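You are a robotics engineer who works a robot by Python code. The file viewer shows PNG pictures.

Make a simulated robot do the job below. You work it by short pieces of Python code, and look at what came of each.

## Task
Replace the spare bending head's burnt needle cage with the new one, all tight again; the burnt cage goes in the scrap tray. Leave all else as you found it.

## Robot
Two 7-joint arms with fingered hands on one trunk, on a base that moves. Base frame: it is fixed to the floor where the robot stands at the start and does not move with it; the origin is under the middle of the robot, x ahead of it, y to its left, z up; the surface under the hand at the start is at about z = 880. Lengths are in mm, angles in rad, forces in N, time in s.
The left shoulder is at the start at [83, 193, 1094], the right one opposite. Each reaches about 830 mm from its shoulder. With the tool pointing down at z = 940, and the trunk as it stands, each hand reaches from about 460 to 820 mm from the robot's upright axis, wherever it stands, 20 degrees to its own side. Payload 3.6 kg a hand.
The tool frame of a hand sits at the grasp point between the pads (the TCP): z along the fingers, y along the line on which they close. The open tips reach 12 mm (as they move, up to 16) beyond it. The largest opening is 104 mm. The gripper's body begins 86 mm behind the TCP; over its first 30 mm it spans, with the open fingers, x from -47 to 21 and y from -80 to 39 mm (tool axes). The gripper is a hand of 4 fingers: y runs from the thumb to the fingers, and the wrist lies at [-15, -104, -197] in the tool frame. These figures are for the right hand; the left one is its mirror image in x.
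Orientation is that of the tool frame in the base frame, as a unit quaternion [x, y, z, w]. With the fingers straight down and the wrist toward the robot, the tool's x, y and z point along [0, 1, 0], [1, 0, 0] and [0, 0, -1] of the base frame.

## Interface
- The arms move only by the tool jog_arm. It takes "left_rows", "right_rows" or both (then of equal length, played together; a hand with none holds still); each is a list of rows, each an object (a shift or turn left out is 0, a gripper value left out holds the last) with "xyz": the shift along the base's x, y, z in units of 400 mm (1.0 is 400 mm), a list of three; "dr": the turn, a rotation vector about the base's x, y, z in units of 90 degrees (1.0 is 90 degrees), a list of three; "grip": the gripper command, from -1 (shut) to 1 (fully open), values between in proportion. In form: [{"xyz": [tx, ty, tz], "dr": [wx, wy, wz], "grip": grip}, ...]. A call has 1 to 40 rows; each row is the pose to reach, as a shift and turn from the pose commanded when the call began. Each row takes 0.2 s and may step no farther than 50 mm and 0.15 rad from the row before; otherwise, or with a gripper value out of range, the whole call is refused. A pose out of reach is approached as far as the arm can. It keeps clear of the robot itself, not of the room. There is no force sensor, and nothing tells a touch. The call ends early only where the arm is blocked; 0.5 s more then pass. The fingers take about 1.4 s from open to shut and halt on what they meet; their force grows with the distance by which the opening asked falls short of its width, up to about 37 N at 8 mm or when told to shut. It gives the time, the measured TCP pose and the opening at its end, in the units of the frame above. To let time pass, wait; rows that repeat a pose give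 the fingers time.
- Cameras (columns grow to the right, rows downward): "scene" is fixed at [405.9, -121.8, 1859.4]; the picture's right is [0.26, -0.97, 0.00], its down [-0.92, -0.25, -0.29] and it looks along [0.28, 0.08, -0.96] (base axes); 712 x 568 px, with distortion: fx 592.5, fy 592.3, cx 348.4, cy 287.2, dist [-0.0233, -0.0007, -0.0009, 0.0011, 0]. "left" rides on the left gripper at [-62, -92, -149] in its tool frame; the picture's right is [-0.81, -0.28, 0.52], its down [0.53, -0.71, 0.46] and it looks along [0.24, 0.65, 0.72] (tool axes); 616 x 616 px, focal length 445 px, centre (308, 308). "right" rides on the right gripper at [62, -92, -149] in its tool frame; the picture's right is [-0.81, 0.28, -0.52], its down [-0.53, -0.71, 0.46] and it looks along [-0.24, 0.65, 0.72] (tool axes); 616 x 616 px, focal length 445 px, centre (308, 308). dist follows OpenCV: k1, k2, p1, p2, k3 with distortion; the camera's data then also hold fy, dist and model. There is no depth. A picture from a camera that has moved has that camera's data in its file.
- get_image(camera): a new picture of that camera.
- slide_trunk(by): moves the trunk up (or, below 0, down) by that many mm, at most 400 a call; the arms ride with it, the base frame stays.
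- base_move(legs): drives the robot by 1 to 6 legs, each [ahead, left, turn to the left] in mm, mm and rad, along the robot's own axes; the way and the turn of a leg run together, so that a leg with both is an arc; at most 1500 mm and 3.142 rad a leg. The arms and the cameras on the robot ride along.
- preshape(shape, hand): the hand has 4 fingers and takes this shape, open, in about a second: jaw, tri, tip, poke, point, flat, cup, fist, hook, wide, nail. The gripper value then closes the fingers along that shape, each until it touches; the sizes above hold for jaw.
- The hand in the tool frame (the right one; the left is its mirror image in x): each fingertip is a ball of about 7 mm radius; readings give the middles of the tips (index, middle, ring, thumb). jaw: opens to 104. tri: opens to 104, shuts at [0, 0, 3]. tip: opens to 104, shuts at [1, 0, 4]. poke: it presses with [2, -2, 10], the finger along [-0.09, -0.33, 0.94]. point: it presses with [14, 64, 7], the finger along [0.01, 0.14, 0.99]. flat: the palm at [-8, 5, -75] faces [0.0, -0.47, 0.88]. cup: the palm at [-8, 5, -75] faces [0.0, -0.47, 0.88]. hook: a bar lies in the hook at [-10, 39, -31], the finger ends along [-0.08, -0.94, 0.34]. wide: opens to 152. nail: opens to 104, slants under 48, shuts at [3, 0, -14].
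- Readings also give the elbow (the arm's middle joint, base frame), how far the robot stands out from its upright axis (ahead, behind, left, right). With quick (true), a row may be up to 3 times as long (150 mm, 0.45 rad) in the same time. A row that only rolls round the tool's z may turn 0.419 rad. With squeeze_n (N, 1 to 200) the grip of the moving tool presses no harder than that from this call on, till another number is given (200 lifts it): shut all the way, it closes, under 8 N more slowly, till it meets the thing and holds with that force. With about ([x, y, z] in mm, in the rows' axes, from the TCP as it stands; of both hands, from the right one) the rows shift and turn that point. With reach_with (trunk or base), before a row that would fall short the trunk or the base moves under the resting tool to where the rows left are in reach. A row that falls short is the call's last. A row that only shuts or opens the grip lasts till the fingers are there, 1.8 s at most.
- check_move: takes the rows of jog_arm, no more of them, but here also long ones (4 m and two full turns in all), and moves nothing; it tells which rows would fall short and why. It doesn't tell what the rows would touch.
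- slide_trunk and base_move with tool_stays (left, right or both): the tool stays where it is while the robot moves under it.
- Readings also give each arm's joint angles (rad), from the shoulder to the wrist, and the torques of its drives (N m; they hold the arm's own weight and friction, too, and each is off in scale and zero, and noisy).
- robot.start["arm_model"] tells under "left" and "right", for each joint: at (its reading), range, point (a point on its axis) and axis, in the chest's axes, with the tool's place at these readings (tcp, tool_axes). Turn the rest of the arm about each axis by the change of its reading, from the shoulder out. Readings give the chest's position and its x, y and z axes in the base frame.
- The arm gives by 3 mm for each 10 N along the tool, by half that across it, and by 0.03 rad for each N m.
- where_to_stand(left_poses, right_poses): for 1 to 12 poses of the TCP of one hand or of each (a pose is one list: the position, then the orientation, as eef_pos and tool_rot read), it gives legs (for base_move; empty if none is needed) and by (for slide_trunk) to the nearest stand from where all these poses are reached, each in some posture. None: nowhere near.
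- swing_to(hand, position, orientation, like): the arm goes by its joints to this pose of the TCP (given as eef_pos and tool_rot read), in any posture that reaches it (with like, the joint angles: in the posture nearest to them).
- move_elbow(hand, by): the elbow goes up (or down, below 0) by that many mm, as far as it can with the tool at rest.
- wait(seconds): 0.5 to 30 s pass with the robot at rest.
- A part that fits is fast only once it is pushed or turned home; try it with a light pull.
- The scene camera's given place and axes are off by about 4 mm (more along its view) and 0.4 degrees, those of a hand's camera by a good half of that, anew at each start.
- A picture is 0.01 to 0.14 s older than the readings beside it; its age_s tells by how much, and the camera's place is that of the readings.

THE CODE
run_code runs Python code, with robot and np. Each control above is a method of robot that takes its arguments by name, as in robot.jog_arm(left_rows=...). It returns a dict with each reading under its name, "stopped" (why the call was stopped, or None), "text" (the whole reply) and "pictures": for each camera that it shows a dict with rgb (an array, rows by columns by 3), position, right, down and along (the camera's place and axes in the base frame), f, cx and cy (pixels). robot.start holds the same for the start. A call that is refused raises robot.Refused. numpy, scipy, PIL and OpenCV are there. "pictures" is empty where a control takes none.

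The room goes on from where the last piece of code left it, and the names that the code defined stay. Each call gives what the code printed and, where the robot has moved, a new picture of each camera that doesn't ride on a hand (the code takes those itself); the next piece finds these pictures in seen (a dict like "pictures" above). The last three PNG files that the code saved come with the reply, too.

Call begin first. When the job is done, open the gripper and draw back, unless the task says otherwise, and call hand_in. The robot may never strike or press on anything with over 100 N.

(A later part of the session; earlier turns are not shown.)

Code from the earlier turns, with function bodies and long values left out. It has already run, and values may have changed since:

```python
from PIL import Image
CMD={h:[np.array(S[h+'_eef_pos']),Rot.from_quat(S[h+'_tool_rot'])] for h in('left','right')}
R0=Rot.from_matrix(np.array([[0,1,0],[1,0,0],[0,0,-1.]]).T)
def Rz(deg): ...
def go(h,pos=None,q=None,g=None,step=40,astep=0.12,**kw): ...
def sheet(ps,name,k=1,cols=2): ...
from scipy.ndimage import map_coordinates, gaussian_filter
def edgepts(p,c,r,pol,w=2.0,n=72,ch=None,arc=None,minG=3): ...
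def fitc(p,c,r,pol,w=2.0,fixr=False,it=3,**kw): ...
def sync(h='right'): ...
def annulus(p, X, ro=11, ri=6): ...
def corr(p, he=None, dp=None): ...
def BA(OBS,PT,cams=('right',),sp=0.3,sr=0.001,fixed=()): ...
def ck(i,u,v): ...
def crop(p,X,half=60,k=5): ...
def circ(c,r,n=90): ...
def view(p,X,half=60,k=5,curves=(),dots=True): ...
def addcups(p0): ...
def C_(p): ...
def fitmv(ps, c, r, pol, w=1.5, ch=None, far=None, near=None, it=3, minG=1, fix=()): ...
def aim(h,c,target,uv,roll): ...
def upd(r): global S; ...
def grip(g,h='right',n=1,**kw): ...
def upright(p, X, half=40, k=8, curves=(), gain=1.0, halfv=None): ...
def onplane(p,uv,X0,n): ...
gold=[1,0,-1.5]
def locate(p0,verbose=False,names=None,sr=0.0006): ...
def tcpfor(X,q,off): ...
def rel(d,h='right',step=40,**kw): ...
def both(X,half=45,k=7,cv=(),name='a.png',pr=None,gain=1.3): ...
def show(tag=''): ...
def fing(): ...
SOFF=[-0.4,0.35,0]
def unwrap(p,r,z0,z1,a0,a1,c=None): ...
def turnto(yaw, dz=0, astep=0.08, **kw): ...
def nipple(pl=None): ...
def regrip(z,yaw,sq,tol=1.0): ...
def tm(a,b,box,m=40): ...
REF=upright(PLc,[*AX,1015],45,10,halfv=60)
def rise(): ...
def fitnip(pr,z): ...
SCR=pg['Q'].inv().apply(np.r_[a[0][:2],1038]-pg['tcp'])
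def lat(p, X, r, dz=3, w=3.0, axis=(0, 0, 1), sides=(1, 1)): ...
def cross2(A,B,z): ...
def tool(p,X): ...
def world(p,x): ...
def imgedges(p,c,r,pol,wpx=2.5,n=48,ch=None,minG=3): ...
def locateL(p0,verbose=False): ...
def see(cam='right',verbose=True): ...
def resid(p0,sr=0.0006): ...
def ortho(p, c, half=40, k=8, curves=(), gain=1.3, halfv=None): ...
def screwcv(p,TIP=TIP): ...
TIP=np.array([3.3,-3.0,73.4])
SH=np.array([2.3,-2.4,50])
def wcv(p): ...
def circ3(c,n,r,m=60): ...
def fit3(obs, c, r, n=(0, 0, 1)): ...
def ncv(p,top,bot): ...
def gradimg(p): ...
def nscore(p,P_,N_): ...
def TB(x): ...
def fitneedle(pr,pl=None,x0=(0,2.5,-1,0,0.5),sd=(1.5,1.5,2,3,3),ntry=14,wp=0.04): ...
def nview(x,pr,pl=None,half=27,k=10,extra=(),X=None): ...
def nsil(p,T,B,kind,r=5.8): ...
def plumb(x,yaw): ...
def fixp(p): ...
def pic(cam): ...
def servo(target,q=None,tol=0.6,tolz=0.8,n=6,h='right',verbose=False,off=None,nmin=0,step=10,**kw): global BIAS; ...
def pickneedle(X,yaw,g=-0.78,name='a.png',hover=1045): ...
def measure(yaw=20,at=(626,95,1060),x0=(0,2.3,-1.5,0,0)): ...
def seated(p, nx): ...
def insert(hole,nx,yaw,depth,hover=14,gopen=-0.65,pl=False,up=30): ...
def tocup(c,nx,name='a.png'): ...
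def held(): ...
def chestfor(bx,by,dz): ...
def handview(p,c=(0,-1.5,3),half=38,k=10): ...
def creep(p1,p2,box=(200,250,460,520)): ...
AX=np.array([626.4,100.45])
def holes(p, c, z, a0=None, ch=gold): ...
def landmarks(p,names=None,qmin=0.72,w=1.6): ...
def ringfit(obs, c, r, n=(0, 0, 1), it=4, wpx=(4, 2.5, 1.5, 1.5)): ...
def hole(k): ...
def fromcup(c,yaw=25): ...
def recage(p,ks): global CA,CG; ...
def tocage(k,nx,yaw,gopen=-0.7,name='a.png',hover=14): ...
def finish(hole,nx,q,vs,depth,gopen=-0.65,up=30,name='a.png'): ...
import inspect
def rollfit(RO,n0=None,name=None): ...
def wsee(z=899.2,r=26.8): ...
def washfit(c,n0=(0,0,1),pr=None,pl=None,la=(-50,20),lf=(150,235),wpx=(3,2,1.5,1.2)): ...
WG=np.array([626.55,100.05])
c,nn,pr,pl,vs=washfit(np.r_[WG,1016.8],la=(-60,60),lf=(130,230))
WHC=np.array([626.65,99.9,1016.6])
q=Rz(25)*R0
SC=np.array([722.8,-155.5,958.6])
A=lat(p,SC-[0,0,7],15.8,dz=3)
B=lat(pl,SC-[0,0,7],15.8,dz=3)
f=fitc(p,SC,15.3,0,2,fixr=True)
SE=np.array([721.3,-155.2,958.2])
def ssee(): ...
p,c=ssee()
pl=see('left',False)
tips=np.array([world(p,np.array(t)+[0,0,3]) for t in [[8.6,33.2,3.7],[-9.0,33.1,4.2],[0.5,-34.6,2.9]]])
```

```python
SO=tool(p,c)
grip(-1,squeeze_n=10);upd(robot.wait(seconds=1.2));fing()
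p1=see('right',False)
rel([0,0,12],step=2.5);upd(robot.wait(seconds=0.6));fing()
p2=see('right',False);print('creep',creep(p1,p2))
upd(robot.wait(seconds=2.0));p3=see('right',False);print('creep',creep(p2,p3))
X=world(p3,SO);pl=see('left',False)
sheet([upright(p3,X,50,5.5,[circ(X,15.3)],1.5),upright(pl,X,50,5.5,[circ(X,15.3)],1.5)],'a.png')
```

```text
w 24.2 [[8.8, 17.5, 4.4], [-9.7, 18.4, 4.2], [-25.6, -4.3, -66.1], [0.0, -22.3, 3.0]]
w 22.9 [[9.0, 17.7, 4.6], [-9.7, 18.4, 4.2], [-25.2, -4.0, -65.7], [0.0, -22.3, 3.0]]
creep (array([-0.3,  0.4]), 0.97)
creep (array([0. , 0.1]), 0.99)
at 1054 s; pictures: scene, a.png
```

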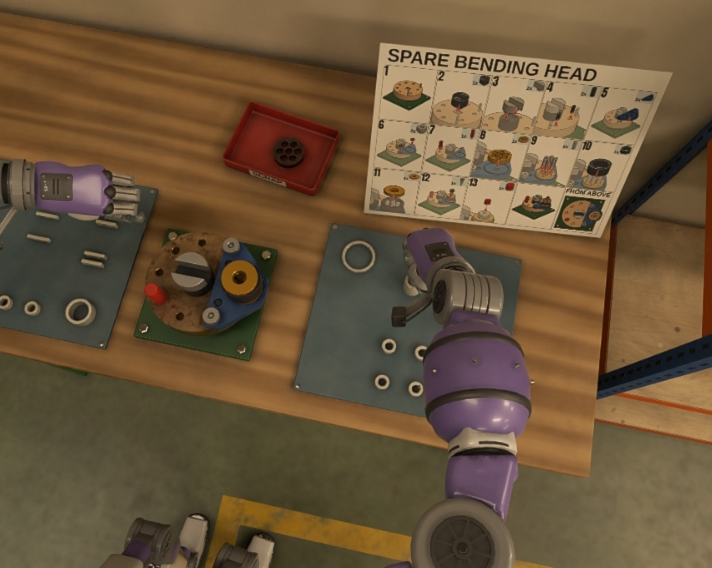

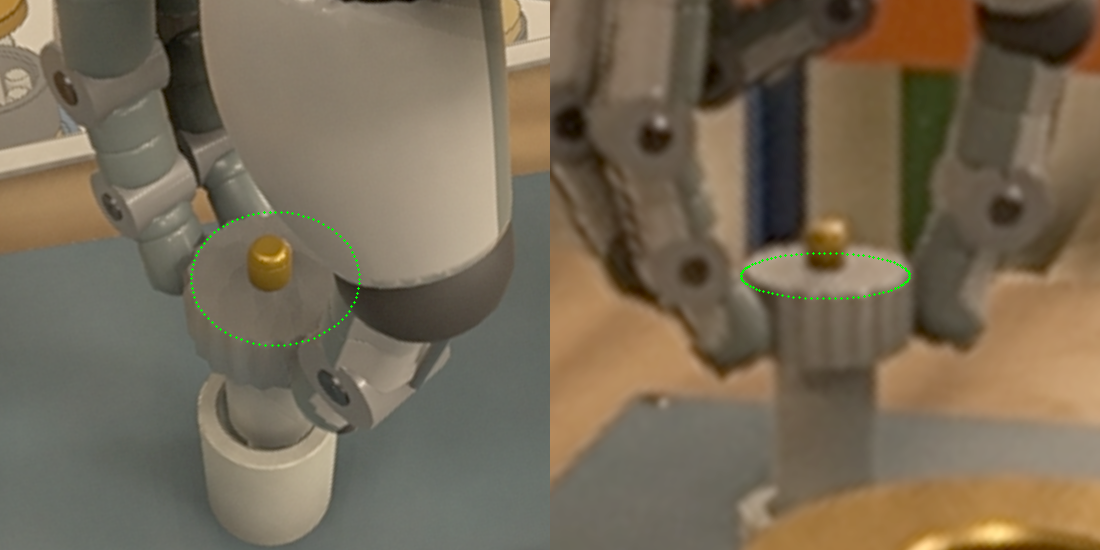

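```python
rel([0,0,42],step=5);p4=see('right',False);print(creep(p3,p4));fing()
go('right',[670,-70,1030],step=15)
go('right',[640,20,1112],step=15);p4=see('right',False);print(creep(p3,p4));fing()
go('right',[627,97,1112],step=15)
def screwfit(H,T,pr=None,pl=None,w=4,use=(22,30,46,58,68),gain=1.5):
    # H,T: head-top centre and tip centre in the tool frame
    pr=pr or see('right',False);pl=pl or see('left',False)
    h=world(pr,H);t=world(pr,T);ax=(t-h)/np.linalg.norm(t-h)
    out=[]
    for d in use:
        r=9.8 if d<50 else 5.7
        X=h+ax*d;A=lat(pr,X,r,dz=2.5,w=w,axis=ax);B=lat(pl,X,r,dz=2.5,w=w,axis=ax)
        Y=cross2(A,B,X[2]);out.append(Y);print('  d',d,'R',A[2:],'L',B[2:],Y,'tool',tool(pr,Y))
    return pr,pl,np.array(out)
def sview(pr,pl,H,T,half=30,halfv=55,k=6.5,X=None):
    h=world(pr,H);t=world(pr,T);ax=(t-h)/np.linalg.norm(t-h)
    cv=[circ3(h,15.5,ax),circ3(h+51*ax,9.8,ax),circ3(h+74*ax,5.2,ax)]
    X=h+ax*38 if X is None else X
    return [upright(p,X,half,k,cv,1.5,halfv=halfv) for p in(pr,pl)]
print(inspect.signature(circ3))
H=np.array([0,-0.7,-2.2]);T=H+[0,0,74]
pr,pl,Y=screwfit(H,T)
sheet(sview(pr,pl,H,T),'a.png')
```

```text
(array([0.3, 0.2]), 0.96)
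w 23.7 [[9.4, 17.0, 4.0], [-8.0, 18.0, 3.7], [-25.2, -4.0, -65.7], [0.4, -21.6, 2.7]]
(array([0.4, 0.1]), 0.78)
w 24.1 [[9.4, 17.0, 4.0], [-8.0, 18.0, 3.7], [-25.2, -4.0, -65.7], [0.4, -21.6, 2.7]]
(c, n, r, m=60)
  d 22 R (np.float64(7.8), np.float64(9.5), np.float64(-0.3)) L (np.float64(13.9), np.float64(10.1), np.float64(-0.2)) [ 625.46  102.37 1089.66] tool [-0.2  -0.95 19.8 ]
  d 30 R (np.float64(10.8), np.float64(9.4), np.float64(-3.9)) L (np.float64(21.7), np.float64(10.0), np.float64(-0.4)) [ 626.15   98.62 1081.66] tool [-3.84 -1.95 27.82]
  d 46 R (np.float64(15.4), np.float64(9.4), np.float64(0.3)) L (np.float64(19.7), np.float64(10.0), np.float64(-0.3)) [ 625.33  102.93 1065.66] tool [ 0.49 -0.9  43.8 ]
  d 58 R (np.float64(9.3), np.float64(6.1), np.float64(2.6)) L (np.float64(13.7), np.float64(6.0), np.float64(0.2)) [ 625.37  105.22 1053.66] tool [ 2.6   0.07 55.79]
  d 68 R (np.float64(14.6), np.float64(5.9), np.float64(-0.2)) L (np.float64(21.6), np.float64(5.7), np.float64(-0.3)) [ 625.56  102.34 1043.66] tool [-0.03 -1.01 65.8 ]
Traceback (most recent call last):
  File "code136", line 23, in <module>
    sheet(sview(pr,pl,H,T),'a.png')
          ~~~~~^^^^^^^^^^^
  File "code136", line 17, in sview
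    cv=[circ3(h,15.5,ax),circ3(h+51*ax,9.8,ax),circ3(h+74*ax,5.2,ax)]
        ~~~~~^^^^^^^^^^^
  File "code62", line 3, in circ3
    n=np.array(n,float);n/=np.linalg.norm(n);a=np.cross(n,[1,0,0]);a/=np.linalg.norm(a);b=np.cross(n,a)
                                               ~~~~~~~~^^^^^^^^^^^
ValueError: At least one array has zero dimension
at 1061 s; pictures: scene
```

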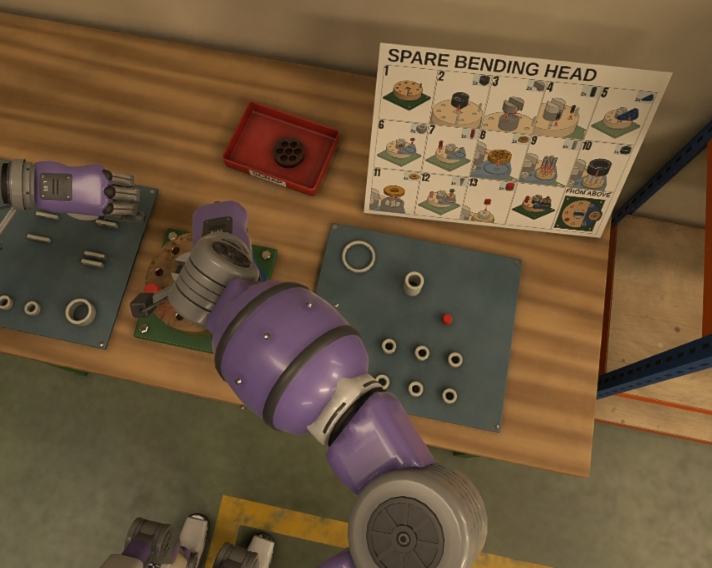

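```python
def sview(pr,pl,H,T,half=40,halfv=60,k=6.5,X=None):
    h=world(pr,H);t=world(pr,T);ax=(t-h)/np.linalg.norm(t-h)
    cv=[circ3(h,ax,15.5),circ3(h+51*ax,ax,9.8),circ3(h+74*ax,ax,5.2)]
    X=h+ax*45 if X is None else X
    return [upright(p,X,half,k,cv,1.5,halfv=halfv) for p in(pr,pl)]
H=np.array([-0.2,-0.9,-2.2]);T=np.array([0,-1.0,71.8])
sheet(sview(pr,pl,H,T),'a.png');print(pr['L'],pr['tcp'],pl['L'])
```

```text
['nutA', 'nutB', 'dowA', 'dowB'] [ 626.13  103.02 1109.47] [0, 1, 2, 3, 4, 5, 6, 7, 8, 9, 10, 11, 12, 13, 14, 15]
at 1061 s; pictures: a.png
```

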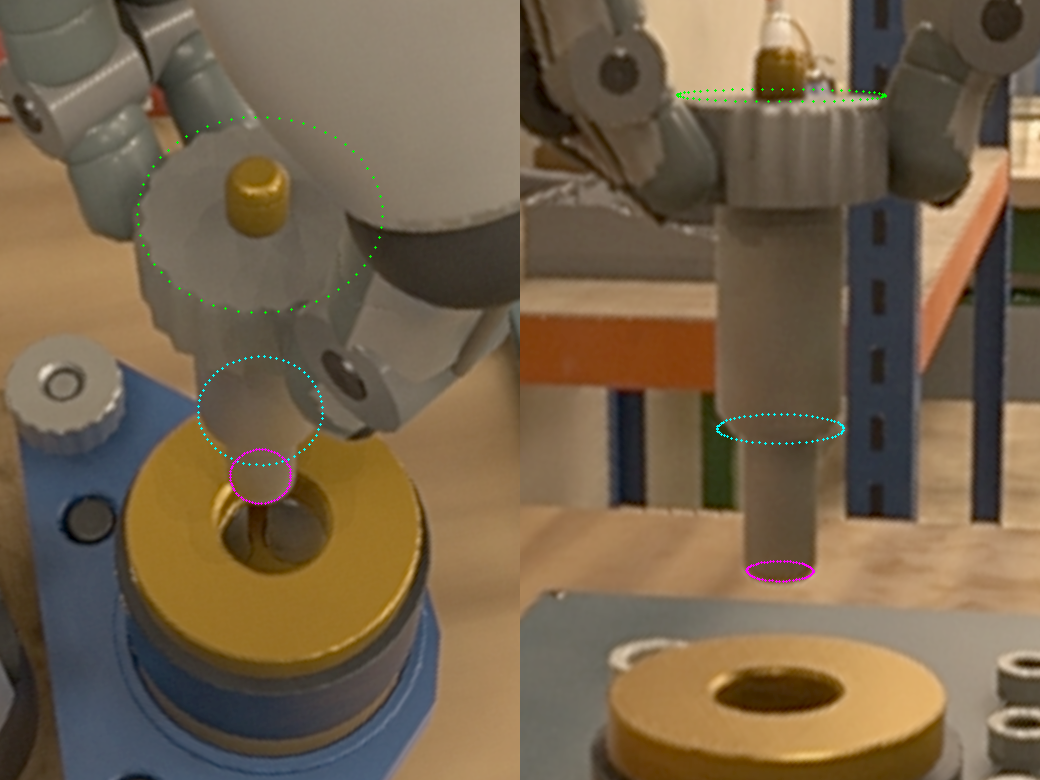

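```python
H=np.array([-0.2,-0.9,-1.8]);T=np.array([0.1,-1.0,72.0]);SHO=H+(T-H)*51/74
SG=np.array([626.5,100.15])
p=servo([*SG,1021],q,off=T,tol=0.8,tolz=1.5,step=8,n=4)
p=servo([*SG,1019.6],q,off=SHO,tol=0.45,tolz=1.0,step=4,n=5)
pr,pl,Y=screwfit(H,T,w=1.5,use=(22,36,46));p0=pr
sheet(sview(pr,pl,H,T),'a.png');fing()
```

```text
servo n 1 e [0.21 0.69 0.12] rot [-0.1  0.3 -0.3] LM 4 bias [-0.72  4.31 -3.46]
  servo n 2 e [ 0.12 -0.38  0.82] rot [ 0.   0.3 -0.3] LM 4 bias [-0.36  3.29 -3.65]
  d 22 R (np.float64(7.7), np.float64(9.8), np.float64(0.4)) L (np.float64(21.2), np.float64(9.7), np.float64(0.2)) [ 626.44  100.85 1047.65] tool [ 0.19 -0.66 20.2 ]
  d 36 R (np.float64(11.2), np.float64(9.4), np.float64(0.4)) L (np.float64(22.3), np.float64(9.6), np.float64(0.1)) [ 626.37  100.9  1033.65] tool [ 0.31 -0.77 34.2 ]
  d 46 R (np.float64(9.2), np.float64(9.5), np.float64(0.5)) L (np.float64(24.8), np.float64(9.5), np.float64(0.0)) [ 626.26  101.04 1023.65] tool [ 0.51 -0.85 44.2 ]
w 23.3 [[8.7, 17.3, 3.5], [-9.4, 18.1, 4.7], [-25.2, -4.0, -65.7], [0.4, -21.6, 2.7]]
at 1066 s; pictures: scene, a.png
```

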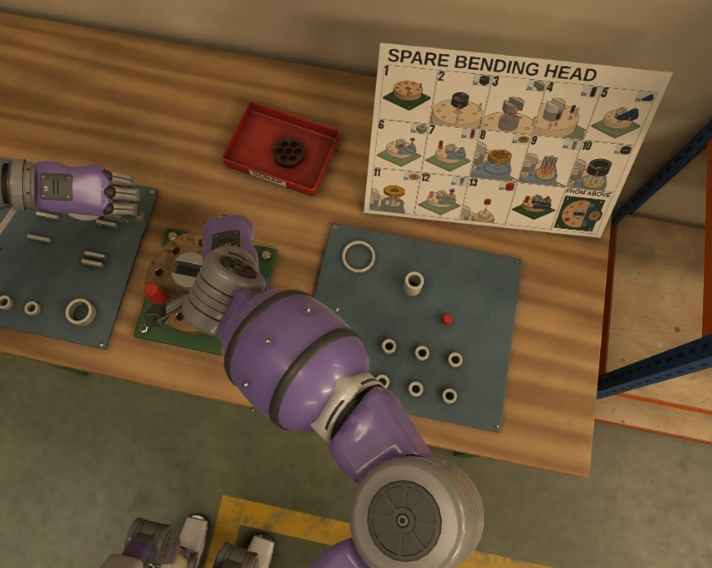

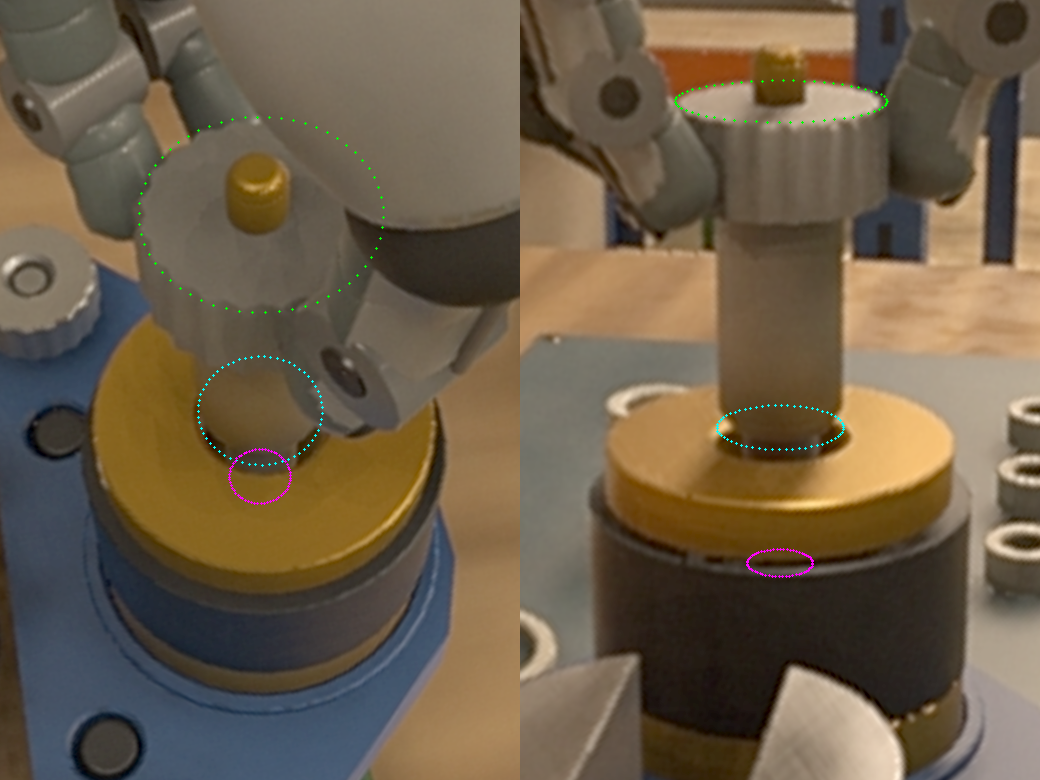

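```python
c,nn,cv=ringfit([(pr,0.6,27.1,(-100,60),None),(pr,8.5,27.1,(-60,40),gold),(pl,8.5,27.1,(-60,60),gold),(pl,0.5,27.1,(-60,60),None)],WHC,27.2,wpx=(2,1.5,1.2,1.2))
sheet([upright(pr,np.r_[AX,1010],38,8,[],1.6),upright(pl,np.r_[AX,1010],38,8,[],1.6)],'a.png')
```

```text
ringfit [ 626.88   99.86 1016.87] tilt [-0.79  0.56] inl 0.85 155
at 1066 s; pictures: a.png
```

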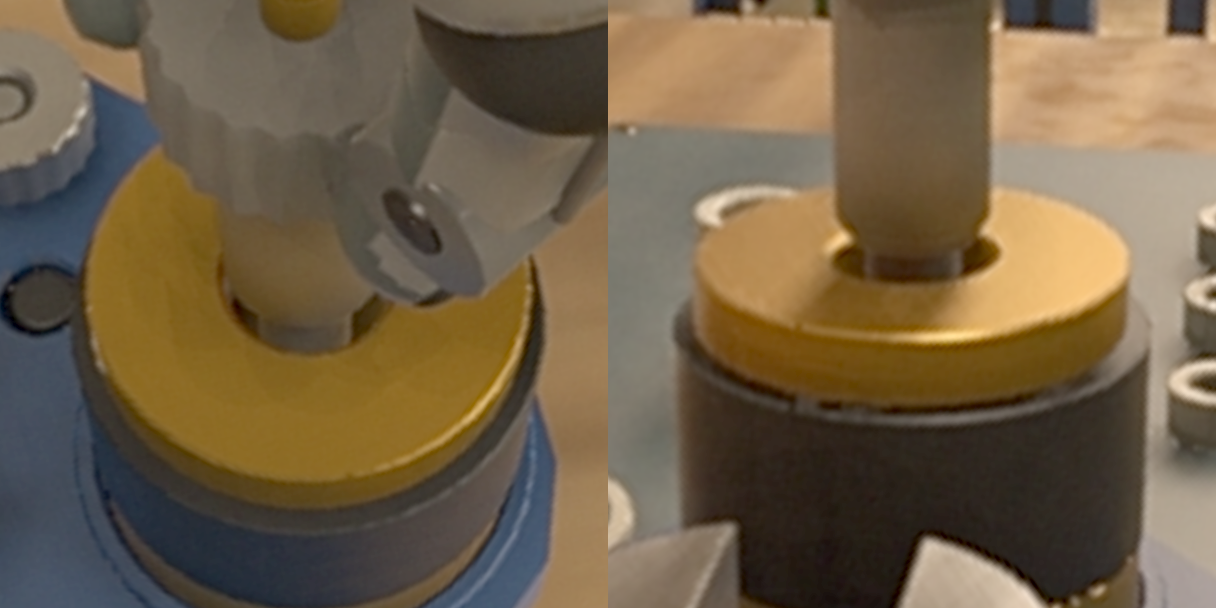

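```python
v=upright(corr(pic('left')),[*AX,1015],45,10,halfv=60)
a=REF['rgb'][380:1100,100:800];b=v['rgb'][380:1100,100:800]
im=np.hstack([a,b]);im=(255*(im/255.)**(1/1.6)).astype('u1');Image.fromarray(im).save('a.png')
pl2=see('left',False);v2=upright(pl2,np.r_[AX,1010],38,8,[],1.8);Image.fromarray(v2['rgb']).save('b.png')
```

```text
at 1066 s; pictures: a.png, b.png
```

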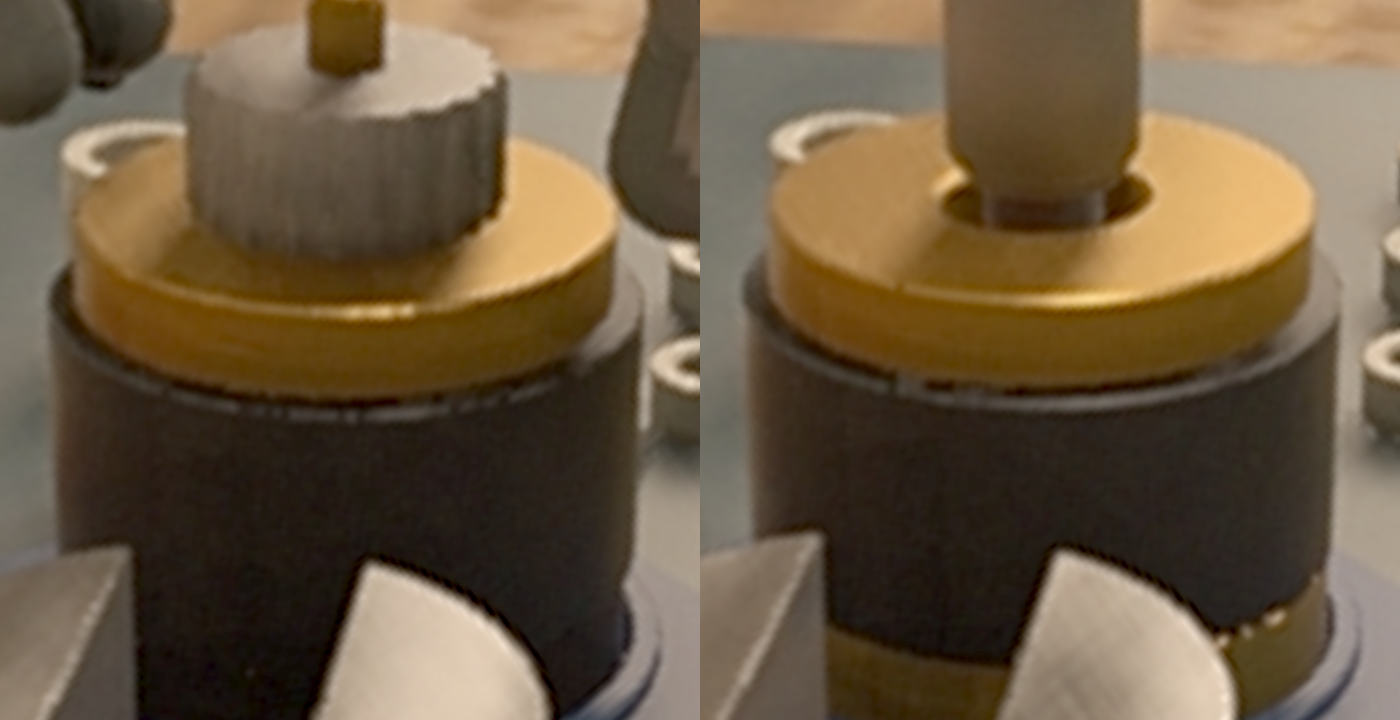

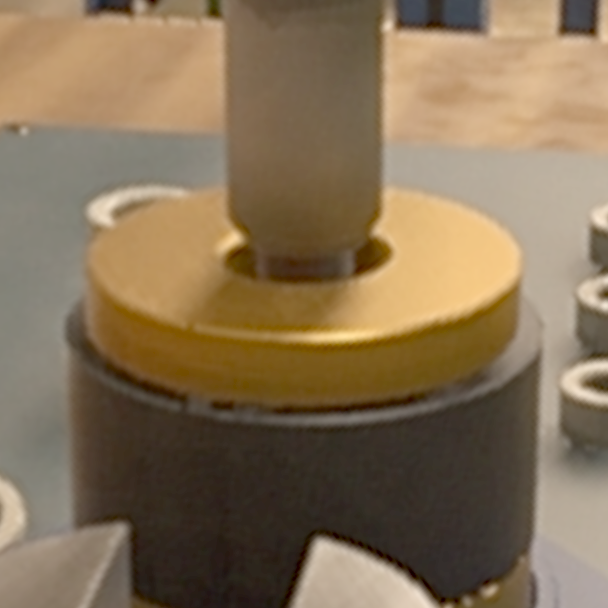

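```python
H=np.array([0.1,-0.7,-1.8]);T=np.array([0.5,-0.85,72.2]);SHO=H+(T-H)*51/74
rel([0.2,-0.7,-1.5],step=1.5)
def stage(zhead,step=1.6):
    p=see('right',False);h=world(p,H);e=SG-world(p,SHO)[:2]
    rel([*np.clip(e*0.6,-0.6,0.6),zhead-h[2]],step=step)
    p=see('right',False);d,m=creep(p0,p,box=(230,250,400,420))
    print('head',world(p,H),'shoulder',world(p,SHO)[:2],'slip',d,m,'cmd-z',round(CMD['right'][0][2]-p['tcp'][2],1));return p,d
for z in(1060,1052,1046,1041):
    p,d=stage(z)
    if np.linalg.norm(d)>1.5 or abs(world(p,H)[2]-z)>1.8: print('halt');break
pl=see('left',False);sheet(sview(p,pl,H,T,halfv=40,X=np.r_[AX,1025]),'a.png');fing()
```

```text
head [ 627.49   99.62 1059.24] shoulder [627.52  99.85] slip [ 0.4 -0.1] 0.98 cmd-z 4.8
head [ 625.21  100.18 1053.52] shoulder [625.22 100.42] slip [0.2 0.1] 0.98 cmd-z 3.2
head [ 626.91   99.71 1045.24] shoulder [626.87  99.85] slip [0.7 0.2] 0.97 cmd-z 4.0
head [ 626.14  100.08 1041.2 ] shoulder [626.15 100.3 ] slip [0.7 0.3] 0.98 cmd-z 3.8
w 23.0 [[8.7, 17.3, 3.5], [-9.3, 18.0, 2.4], [-25.2, -4.0, -65.7], [0.3, -22.9, 3.1]]
at 1072 s; pictures: scene, a.png
```

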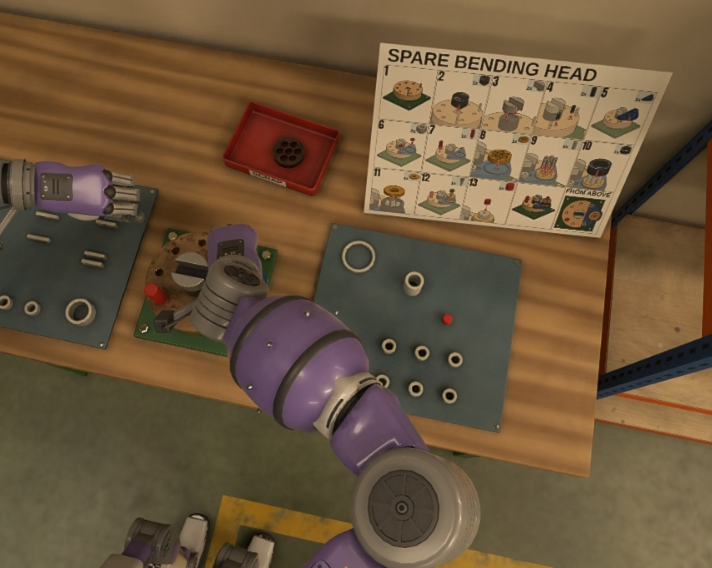

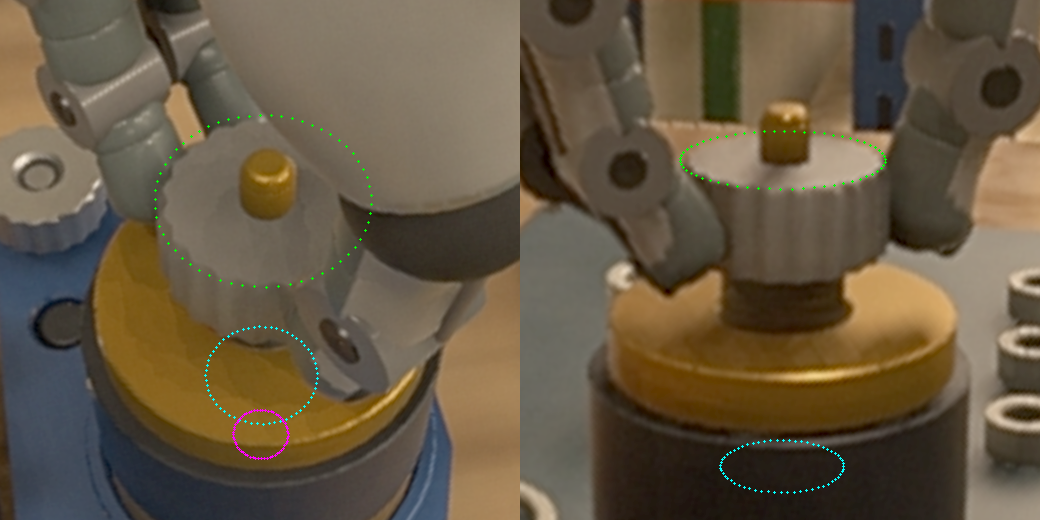

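```python
p,d=stage(1037.2,step=1.0)
print('rise',rise())
turnto(-20,-0.3);fing();print('rise',rise())
p=see('right',False);print(world(p,H),creep(p0,p,box=(230,250,400,420)))
grip(0.0);upd(robot.wait(seconds=0.5));print('rise open',rise())
pl=see('left',False);p=see('right',False)
X=np.r_[AX,1025];sheet([upright(p,X,40,6.5,[],1.5),upright(pl,X,40,6.5,[],1.5)],'a.png')
```

```text
head [ 626.34  100.61 1038.46] shoulder [626.43 100.83] slip [0.4 0. ] 0.98 cmd-z 2.5
rise (np.float64(6.81), np.float64(0.9), 0.8, 0.85)
w 23.8 [[8.7, 17.3, 3.5], [-9.3, 18.0, 2.4], [-25.2, -4.0, -65.7], [-0.5, -22.0, 3.2]]
rise (np.float64(7.02), np.float64(0.6), 0.8, 0.89)
[ 626.74  100.81 1037.6 ] (array([ 0.4, -0.4]), 0.79)
rise open (np.float64(6.7), np.float64(0.7), 0.95, 0.86)
at 1077 s; pictures: scene, a.png
```

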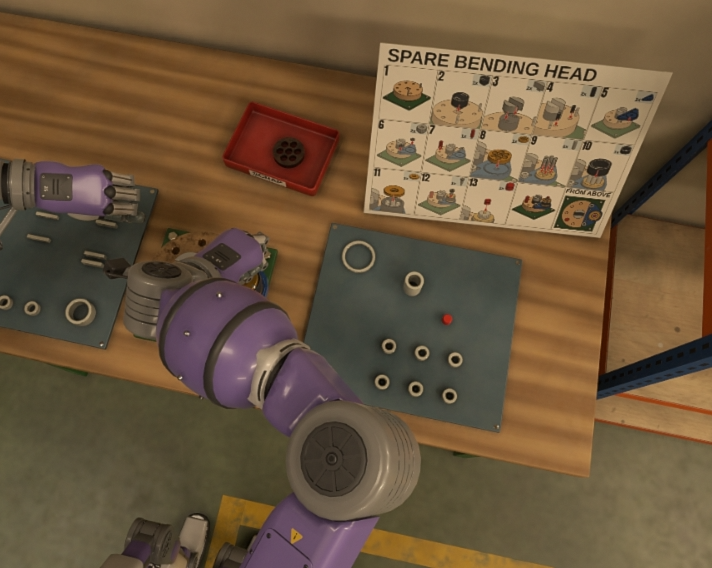

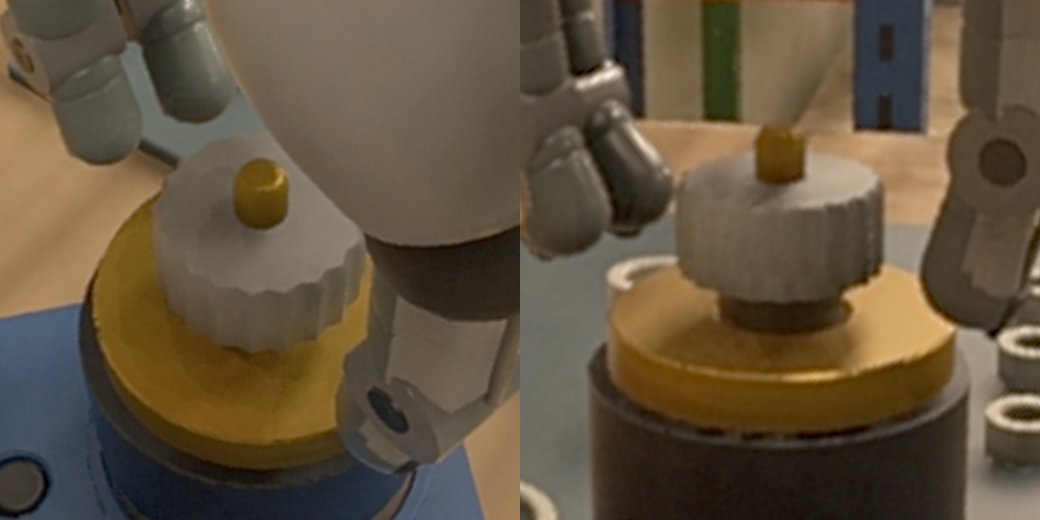

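```python
def cw(r,sq=10,push=0.8,y0=85,y1=-20,astep=0.1,zmin=1034.0):
    z=max(1031+r+0.8,zmin)
    turnto(y0,0,astep=0.14)
    regrip(z,y0,sq);upd(robot.wait(seconds=0.5))
    turnto(y1,-(y0-y1)/360*1.75-push,astep=astep);fing()
    grip(0.0);rr=rise();print('RISE',rr);return rr[0]
r=6.7
for i in range(3):
    r=cw(r)
pl=see('left',False);p=see('right',False)
X=np.r_[AX,1025];sheet([upright(p,X,40,6.5,[],1.5),upright(pl,X,40,6.5,[],1.5)],'a.png')
```

```text
servo n 0 e [ 0.7  -0.39 -0.14] rot [-0.7  0.1  0.1] LM 2 bias [-0.86  3.57 -3.55]
w 24.1 [[8.1, 17.9, 4.2], [-9.1, 17.9, 3.9], [-25.5, -7.6, -59.9], [-0.4, -21.4, 3.1]]
w 24.4 [[8.1, 17.9, 4.2], [-8.4, 18.8, 3.7], [-24.9, -4.1, -66.0], [0.7, -21.0, 2.6]]
RISE (np.float64(6.38), np.float64(0.6), 0.97, 0.88)
  servo n 1 e [-0.07  0.08 -0.25] rot [-0.7  0.1 -0.2] LM 2 bias [-0.06  4.09 -4.28]
w 27.0 [[10.0, 18.3, 3.4], [-8.3, 18.6, 3.3], [-24.9, -6.7, -60.2], [0.2, -21.8, 3.1]]
w 23.1 [[10.0, 18.3, 3.4], [-8.9, 18.8, 3.9], [-25.4, -3.6, -66.7], [1.5, -21.2, 2.9]]
RISE (np.float64(5.74), np.float64(0.7), 0.96, 0.92)
  servo n 1 e [ 0.73 -0.07  0.46] rot [-0.5 -0.  -0.3] LM 2 bias [-0.53  3.46 -3.45]
w 23.6 [[9.0, 18.3, 3.9], [-8.8, 18.4, 4.1], [-24.9, -6.1, -60.6], [0.1, -22.4, 2.3]]
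w 23.6 [[9.0, 18.3, 3.9], [-8.8, 18.4, 4.1], [-24.7, -4.5, -65.5], [1.9, -20.7, 2.8]]
RISE (np.float64(5.21), np.float64(0.7), 0.96, 0.92)
at 1114 s; pictures: scene, a.png
```

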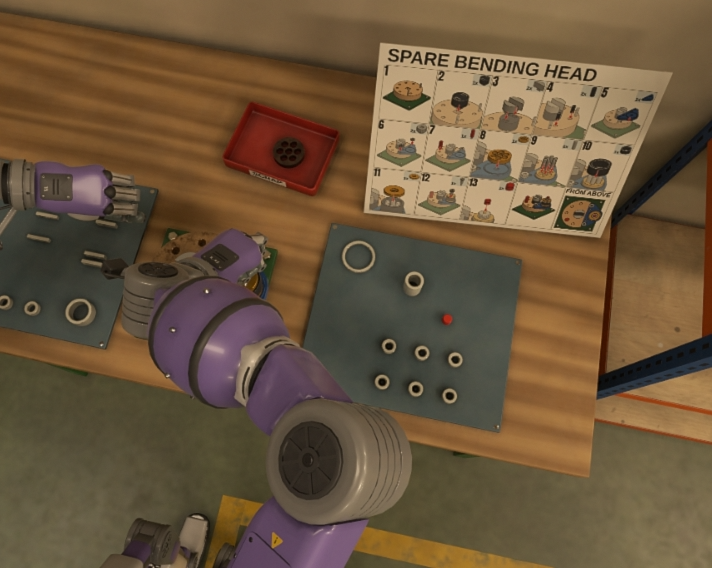

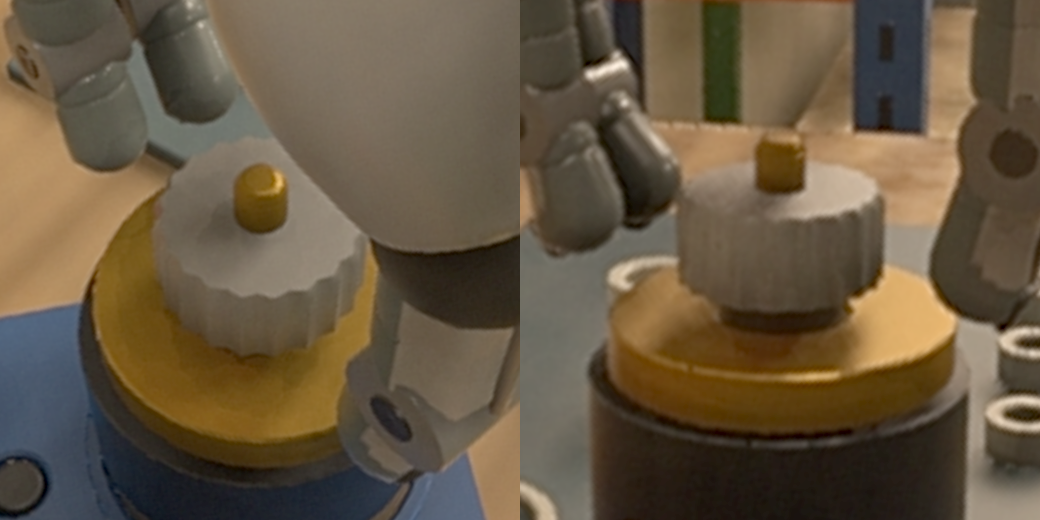

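```python
for i in range(9):
    r0=r;r=cw(r,push=0.3)
    if r<0.85 or r0-r<0.15 or r0-r>1.2: break
pl=see('left',False);p=see('right',False)
X=np.r_[AX,1025];sheet([upright(p,X,40,6.5,[],1.5),upright(pl,X,40,6.5,[],1.5)],'a.png')
```

```text
servo n 0 e [ 0.15 -0.6   0.11] rot [-0.5 -0.  -0.3] LM 2 bias [-0.64  3.89 -3.53]
w 25.5 [[9.1, 16.8, 4.2], [-8.6, 18.6, 4.1], [-24.9, -6.5, -56.3], [-0.3, -23.3, 2.7]]
w 24.1 [[9.1, 16.8, 4.2], [-9.7, 19.1, 3.9], [-26.5, -3.7, -65.3], [1.6, -21.7, 3.1]]
RISE (np.float64(4.68), np.float64(0.6), 0.96, 0.94)
  servo n 0 e [0.9  0.21 0.33] rot [-0.6 -0.  -0.3] LM 2 bias [-1.28  3.74 -3.76]
w 25.6 [[8.9, 19.8, 4.1], [-8.5, 19.9, 3.4], [-25.3, -7.0, -57.5], [0.4, -21.1, 2.6]]
w 25.6 [[8.8, 18.2, 5.1], [-8.2, 19.9, 3.8], [-25.0, -4.5, -65.8], [0.4, -21.1, 2.6]]
RISE (np.float64(4.26), np.float64(0.6), 0.96, 0.96)
  servo n 1 e [-0.03 -0.34 -0.09] rot [-0.7  0.  -0.5] LM 2 bias [-0.44  3.84 -4.03]
w 24.3 [[8.0, 19.1, 3.7], [-8.8, 18.0, 3.5], [-24.3, -7.3, -57.1], [-0.5, -22.3, 3.2]]
w 22.6 [[8.8, 18.5, 4.5], [-8.8, 18.0, 3.5], [-24.9, -3.7, -65.4], [0.0, -20.8, 2.6]]
RISE (np.float64(3.72), np.float64(0.6), 0.96, 0.95)
  servo n 0 e [-0.3  -0.56  0.04] rot [-0.6  0.1 -0.4] LM 2 bias [-0.22  4.24 -4.06]
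w 23.6 [[8.9, 16.4, 4.8], [-9.4, 18.2, 4.2], [-24.9, -6.4, -56.0], [-0.1, -23.3, 3.0]]
w 24.0 [[10.1, 17.9, 4.1], [-9.5, 19.3, 4.3], [-25.0, -4.0, -65.7], [0.3, -22.2, 3.1]]
RISE (np.float64(3.09), np.float64(0.6), 0.96, 0.96)
  servo n 1 e [-0.01  0.26 -0.78] rot [-0.5 -0.  -0.1] LM 2 bias [ 0.81  3.35 -2.21]
w 23.9 [[10.2, 16.5, 3.7], [-9.4, 19.1, 4.3], [-24.8, -7.0, -60.9], [0.4, -21.9, 3.0]]
w 24.2 [[9.4, 17.7, 3.4], [-9.4, 19.1, 4.3], [-25.0, -4.3, -66.0], [2.3, -20.8, 3.1]]
RISE (np.float64(2.87), np.float64(0.4), 0.97, 0.96)
  servo n 1 e [-0.07 -0.27  0.51] rot [-0.5  0.  -0.3] LM 2 bias [-0.01  3.1  -2.34]
w 25.6 [[8.8, 17.7, 3.8], [-8.7, 19.0, 4.0], [-25.2, -7.0, -60.5], [0.0, -21.1, 3.7]]
w 24.3 [[8.8, 17.7, 3.8], [-8.0, 19.3, 3.9], [-24.2, -4.8, -66.7], [0.0, -21.1, 3.7]]
RISE (np.float64(2.34), np.float64(0.5), 0.97, 0.98)
  servo n 3 e [-0.02 -0.64  0.58] rot [-0.6  0.2 -0.3] LM 2 bias [-0.25  3.25 -3.58]
w 25.4 [[9.7, 18.1, 4.2], [-9.2, 19.5, 4.0], [-25.9, -6.9, -55.6], [-0.4, -23.2, 2.8]]
w 23.9 [[9.7, 18.1, 4.2], [-8.2, 19.3, 5.3], [-25.7, -4.4, -66.3], [-0.2, -23.0, 3.0]]
RISE (np.float64(1.81), np.float64(0.5), 0.97, 0.99)
  servo n 2 e [-0.17  0.22  0.86] rot [-0.6  0.  -0.4] LM 2 bias [-0.39  4.   -2.17]
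w 22.7 [[7.9, 17.9, 3.9], [-8.1, 19.1, 3.9], [-25.3, -6.8, -61.0], [0.0, -21.3, 2.8]]
w 22.9 [[7.8, 17.8, 5.0], [-8.1, 19.1, 3.9], [-25.5, -4.5, -65.5], [-0.2, -20.5, 3.1]]
RISE (np.float64(1.28), np.float64(0.5), 0.97, 0.98)
  servo n 2 e [-0.18 -0.04  0.9 ] rot [-0.6 -0.1 -0.3] LM 2 bias [ 0.44  3.78 -3.26]
w 26.3 [[8.3, 19.2, 3.1], [-9.1, 19.0, 4.7], [-24.7, -6.7, -60.3], [0.1, -21.0, 2.9]]
w 25.7 [[8.3, 19.2, 3.1], [-8.9, 20.4, 3.7], [-24.6, -3.7, -65.8], [-0.7, -20.2, 4.0]]
RISE (np.float64(0.74), np.float64(0.5), 0.97, 0.99)
at 1226 s; pictures: scene, a.png
```

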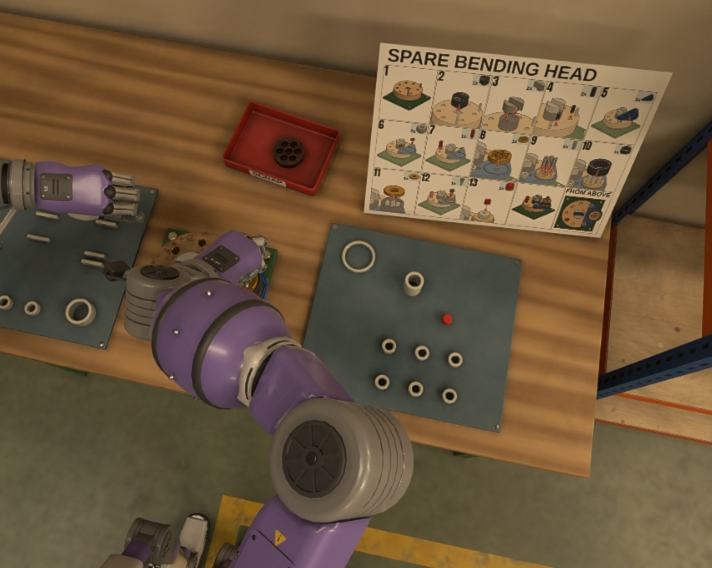

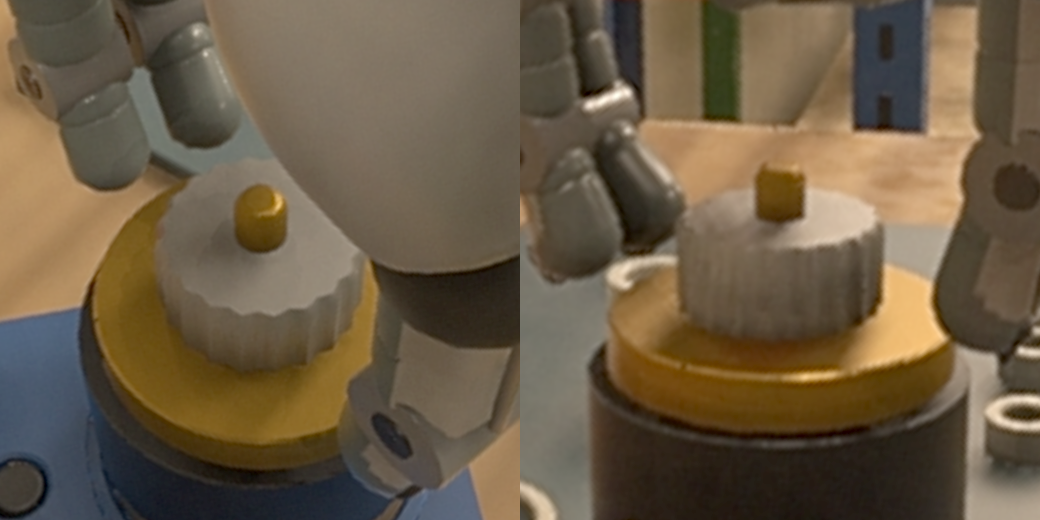

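```python
def kprof(p,a0,a1,z0=1020,z1=1029,c=None):
    im=unwrap(p,15.6,z0,z1,a0,a1,c=c).astype(float).mean(2);v=im.mean(0);v=v-gaussian_filter(v,40);th=np.arange(a0,a1,0.25);return th,v
def kphase(p,a0,a1,N,c=None):
    th,v=kprof(p,a0,a1,c=c);w=np.hanning(len(v));s=(v*w*np.exp(-1j*N*np.radians(th))).sum()/w.sum();return round(float((-np.degrees(np.angle(s))/N)%(360/N)),1),round(abs(s),2)
d=p['position'][:2]-AX;ar=np.degrees(np.arctan2(d[1],d[0]));d=pl['position'][:2]-AX;al=np.degrees(np.arctan2(d[1],d[0]));print(ar,al)
for N in(12,14,16,18,20,22,24): print(N,kphase(pl,al-50,al+50,N),kphase(p,ar-50,ar+50,N))
a=unwrap(pl,15.6,1012,1036,al-80,al+80);b=unwrap(p,15.6,1012,1036,ar-80,ar+80)
im=np.vstack([a,b]).astype(float);im=np.clip((im-30)*2,0,255).astype('u1');Image.fromarray(im).resize((1280,768)).save('a.png')
```

```text
128.39032718338518 103.04442883977352
12 (5.9, np.float64(0.15)) (12.9, np.float64(0.45))
14 (19.9, np.float64(0.21)) (6.7, np.float64(0.43))
16 (9.9, np.float64(0.37)) (3.4, np.float64(0.66))
18 (1.8, np.float64(0.62)) (18.8, np.float64(1.07))
20 (13.1, np.float64(0.74)) (12.5, np.float64(1.06))
22 (6.2, np.float64(0.64)) (7.3, np.float64(0.56))
24 (0.8, np.float64(0.48)) (6.3, np.float64(0.06))
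at 1226 s; pictures: a.png
```

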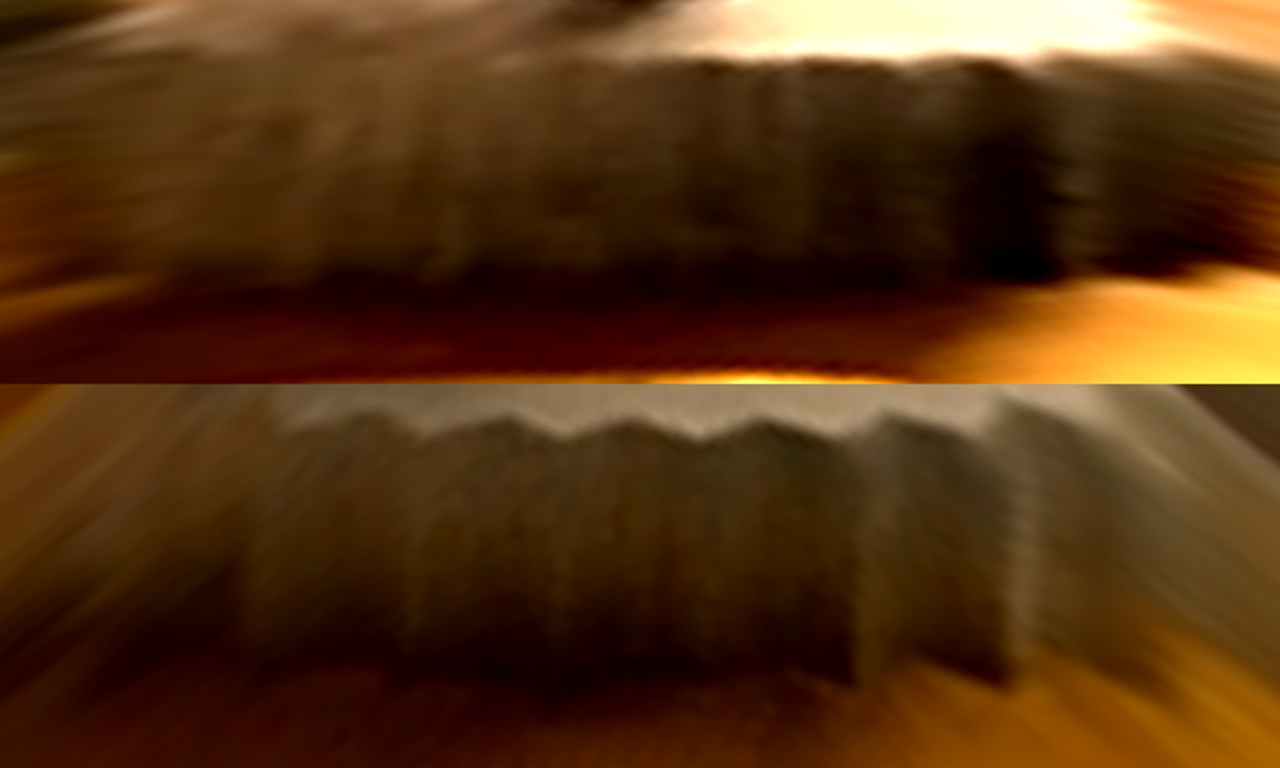

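```python
def kn():
    p=see('right',False);pl=see('left',False)
    d=p['position'][:2]-AX;ar=np.degrees(np.arctan2(d[1],d[0]));d=pl['position'][:2]-AX;al=np.degrees(np.arctan2(d[1],d[0]))
    yaw=np.degrees((p['Q']*R0.inv()).as_rotvec()[2])
    return round(yaw,1),kphase(pl,al-45,al+55,20),kphase(p,ar-50,ar+25,20),p,pl
def track(y0,y1,sq,st=6,z=1034.0,dz=0.0,wait=0.8):
    turnto(y0,0,astep=0.14)
    p=servo([*AX,z],Rz(y0)*R0,off=SOFF,tol=0.8,tolz=0.8,step=8,n=6)
    k=kn();print('open',k[:3]);ims=[k]
    grip(-1,squeeze_n=sq);upd(robot.wait(seconds=wait));fing()
    k=kn();print('shut',k[:3]);ims.append(k)
    for y in np.arange(y0-st,y1-0.1,-st):
        turnto(y,dz,astep=0.06);k=kn();print(y,k[:3],end=' ');fing();ims.append(k)
    grip(0.0);upd(robot.wait(seconds=0.5));k=kn();print('open',k[:3]);ims.append(k)
    return ims
np.set_printoptions(legacy='1.25')
r=cw(r,push=0.0)
ims=track(40,-20,10)
print(rise())
```

```text
servo n 0 e [0.79 0.54 0.26] rot [-0.6 -0.1 -0.3] LM 2 bias [-0.12  3.4  -3.45]
w 25.7 [[7.4, 18.0, 4.0], [-9.4, 19.8, 4.1], [-25.5, -7.1, -60.7], [-0.1, -21.7, 2.8]]
w 26.4 [[8.6, 19.4, 3.7], [-9.4, 19.8, 4.1], [-25.1, -4.1, -65.9], [0.9, -20.8, 1.8]]
RISE (0.32, 0.4, 0.97, 0.99)
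  servo n 0 e [-0.48 -0.49 -0.18] rot [-0.1  0.5 -0.4] LM 2 bias [ 0.22  3.75 -3.32]
open (40.4, (1.2, 1.85), (17.5, 1.89))
w 24.0 [[8.0, 18.3, 3.8], [-9.1, 17.7, 4.0], [-24.4, -5.2, -65.4], [-0.4, -22.1, 4.2]]
shut (40.3, (1.4, 2.23), (17.4, 0.78))
34.0 (34.2, (14.4, 2.38), (13.3, 1.25)) w 23.6 [[7.7, 16.0, 4.4], [-8.5, 17.7, 4.8], [-24.4, -5.2, -65.4], [-1.2, -21.7, 3.7]]
28.0 (28.4, (8.5, 2.7), (6.6, 1.1)) w 23.5 [[7.7, 16.0, 4.4], [-8.5, 17.7, 4.8], [-24.4, -5.2, -65.4], [-1.2, -21.7, 3.7]]
22.0 (22.5, (2.9, 2.37), (1.0, 1.07)) w 23.4 [[9.0, 18.3, 3.9], [-8.5, 17.7, 4.8], [-24.4, -5.2, -65.4], [-1.2, -21.7, 3.7]]
16.0 (16.3, (15.6, 2.13), (13.8, 1.29)) w 23.3 [[9.0, 18.3, 3.9], [-8.5, 17.7, 4.8], [-24.4, -5.2, -65.4], [-1.2, -21.7, 3.7]]
10.0 (10.5, (11.7, 1.79), (9.4, 1.03)) w 24.6 [[9.6, 17.5, 3.5], [-8.5, 17.7, 4.8], [-24.4, -5.2, -65.4], [-1.2, -21.7, 2.7]]
4.0 (4.8, (8.4, 1.55), (6.2, 1.13)) w 24.6 [[9.6, 17.5, 3.5], [-8.9, 18.8, 4.9], [-24.4, -5.2, -65.4], [-1.7, -21.5, 2.0]]
-2.0 (-1.3, (4.3, 1.29), (2.7, 1.26)) w 24.7 [[9.6, 17.5, 3.5], [-8.9, 18.8, 4.9], [-24.4, -5.2, -65.4], [-1.6, -22.5, 2.8]]
-8.0 (-6.9, (4.1, 0.93), (2.1, 1.0)) w 24.3 [[9.6, 17.5, 3.5], [-9.4, 19.5, 5.0], [-24.4, -5.2, -65.4], [1.6, -21.2, 1.7]]
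-14.0 (-13.1, (3.4, 0.72), (1.0, 0.91)) w 24.3 [[9.6, 17.5, 3.5], [-9.4, 19.5, 5.0], [-24.4, -5.2, -65.4], [0.5, -20.8, 1.5]]
-20.0 (-19.2, (0.7, 0.58), (17.3, 0.91)) w 24.6 [[9.6, 17.5, 3.5], [-8.9, 19.3, 5.4], [-24.4, -5.2, -65.4], [0.0, -21.2, 1.9]]
open (-19.6, (3.4, 0.97), (1.0, 0.91))
(-0.21, 0.5, 0.97, 0.98)
at 1253 s; pictures: scene
```

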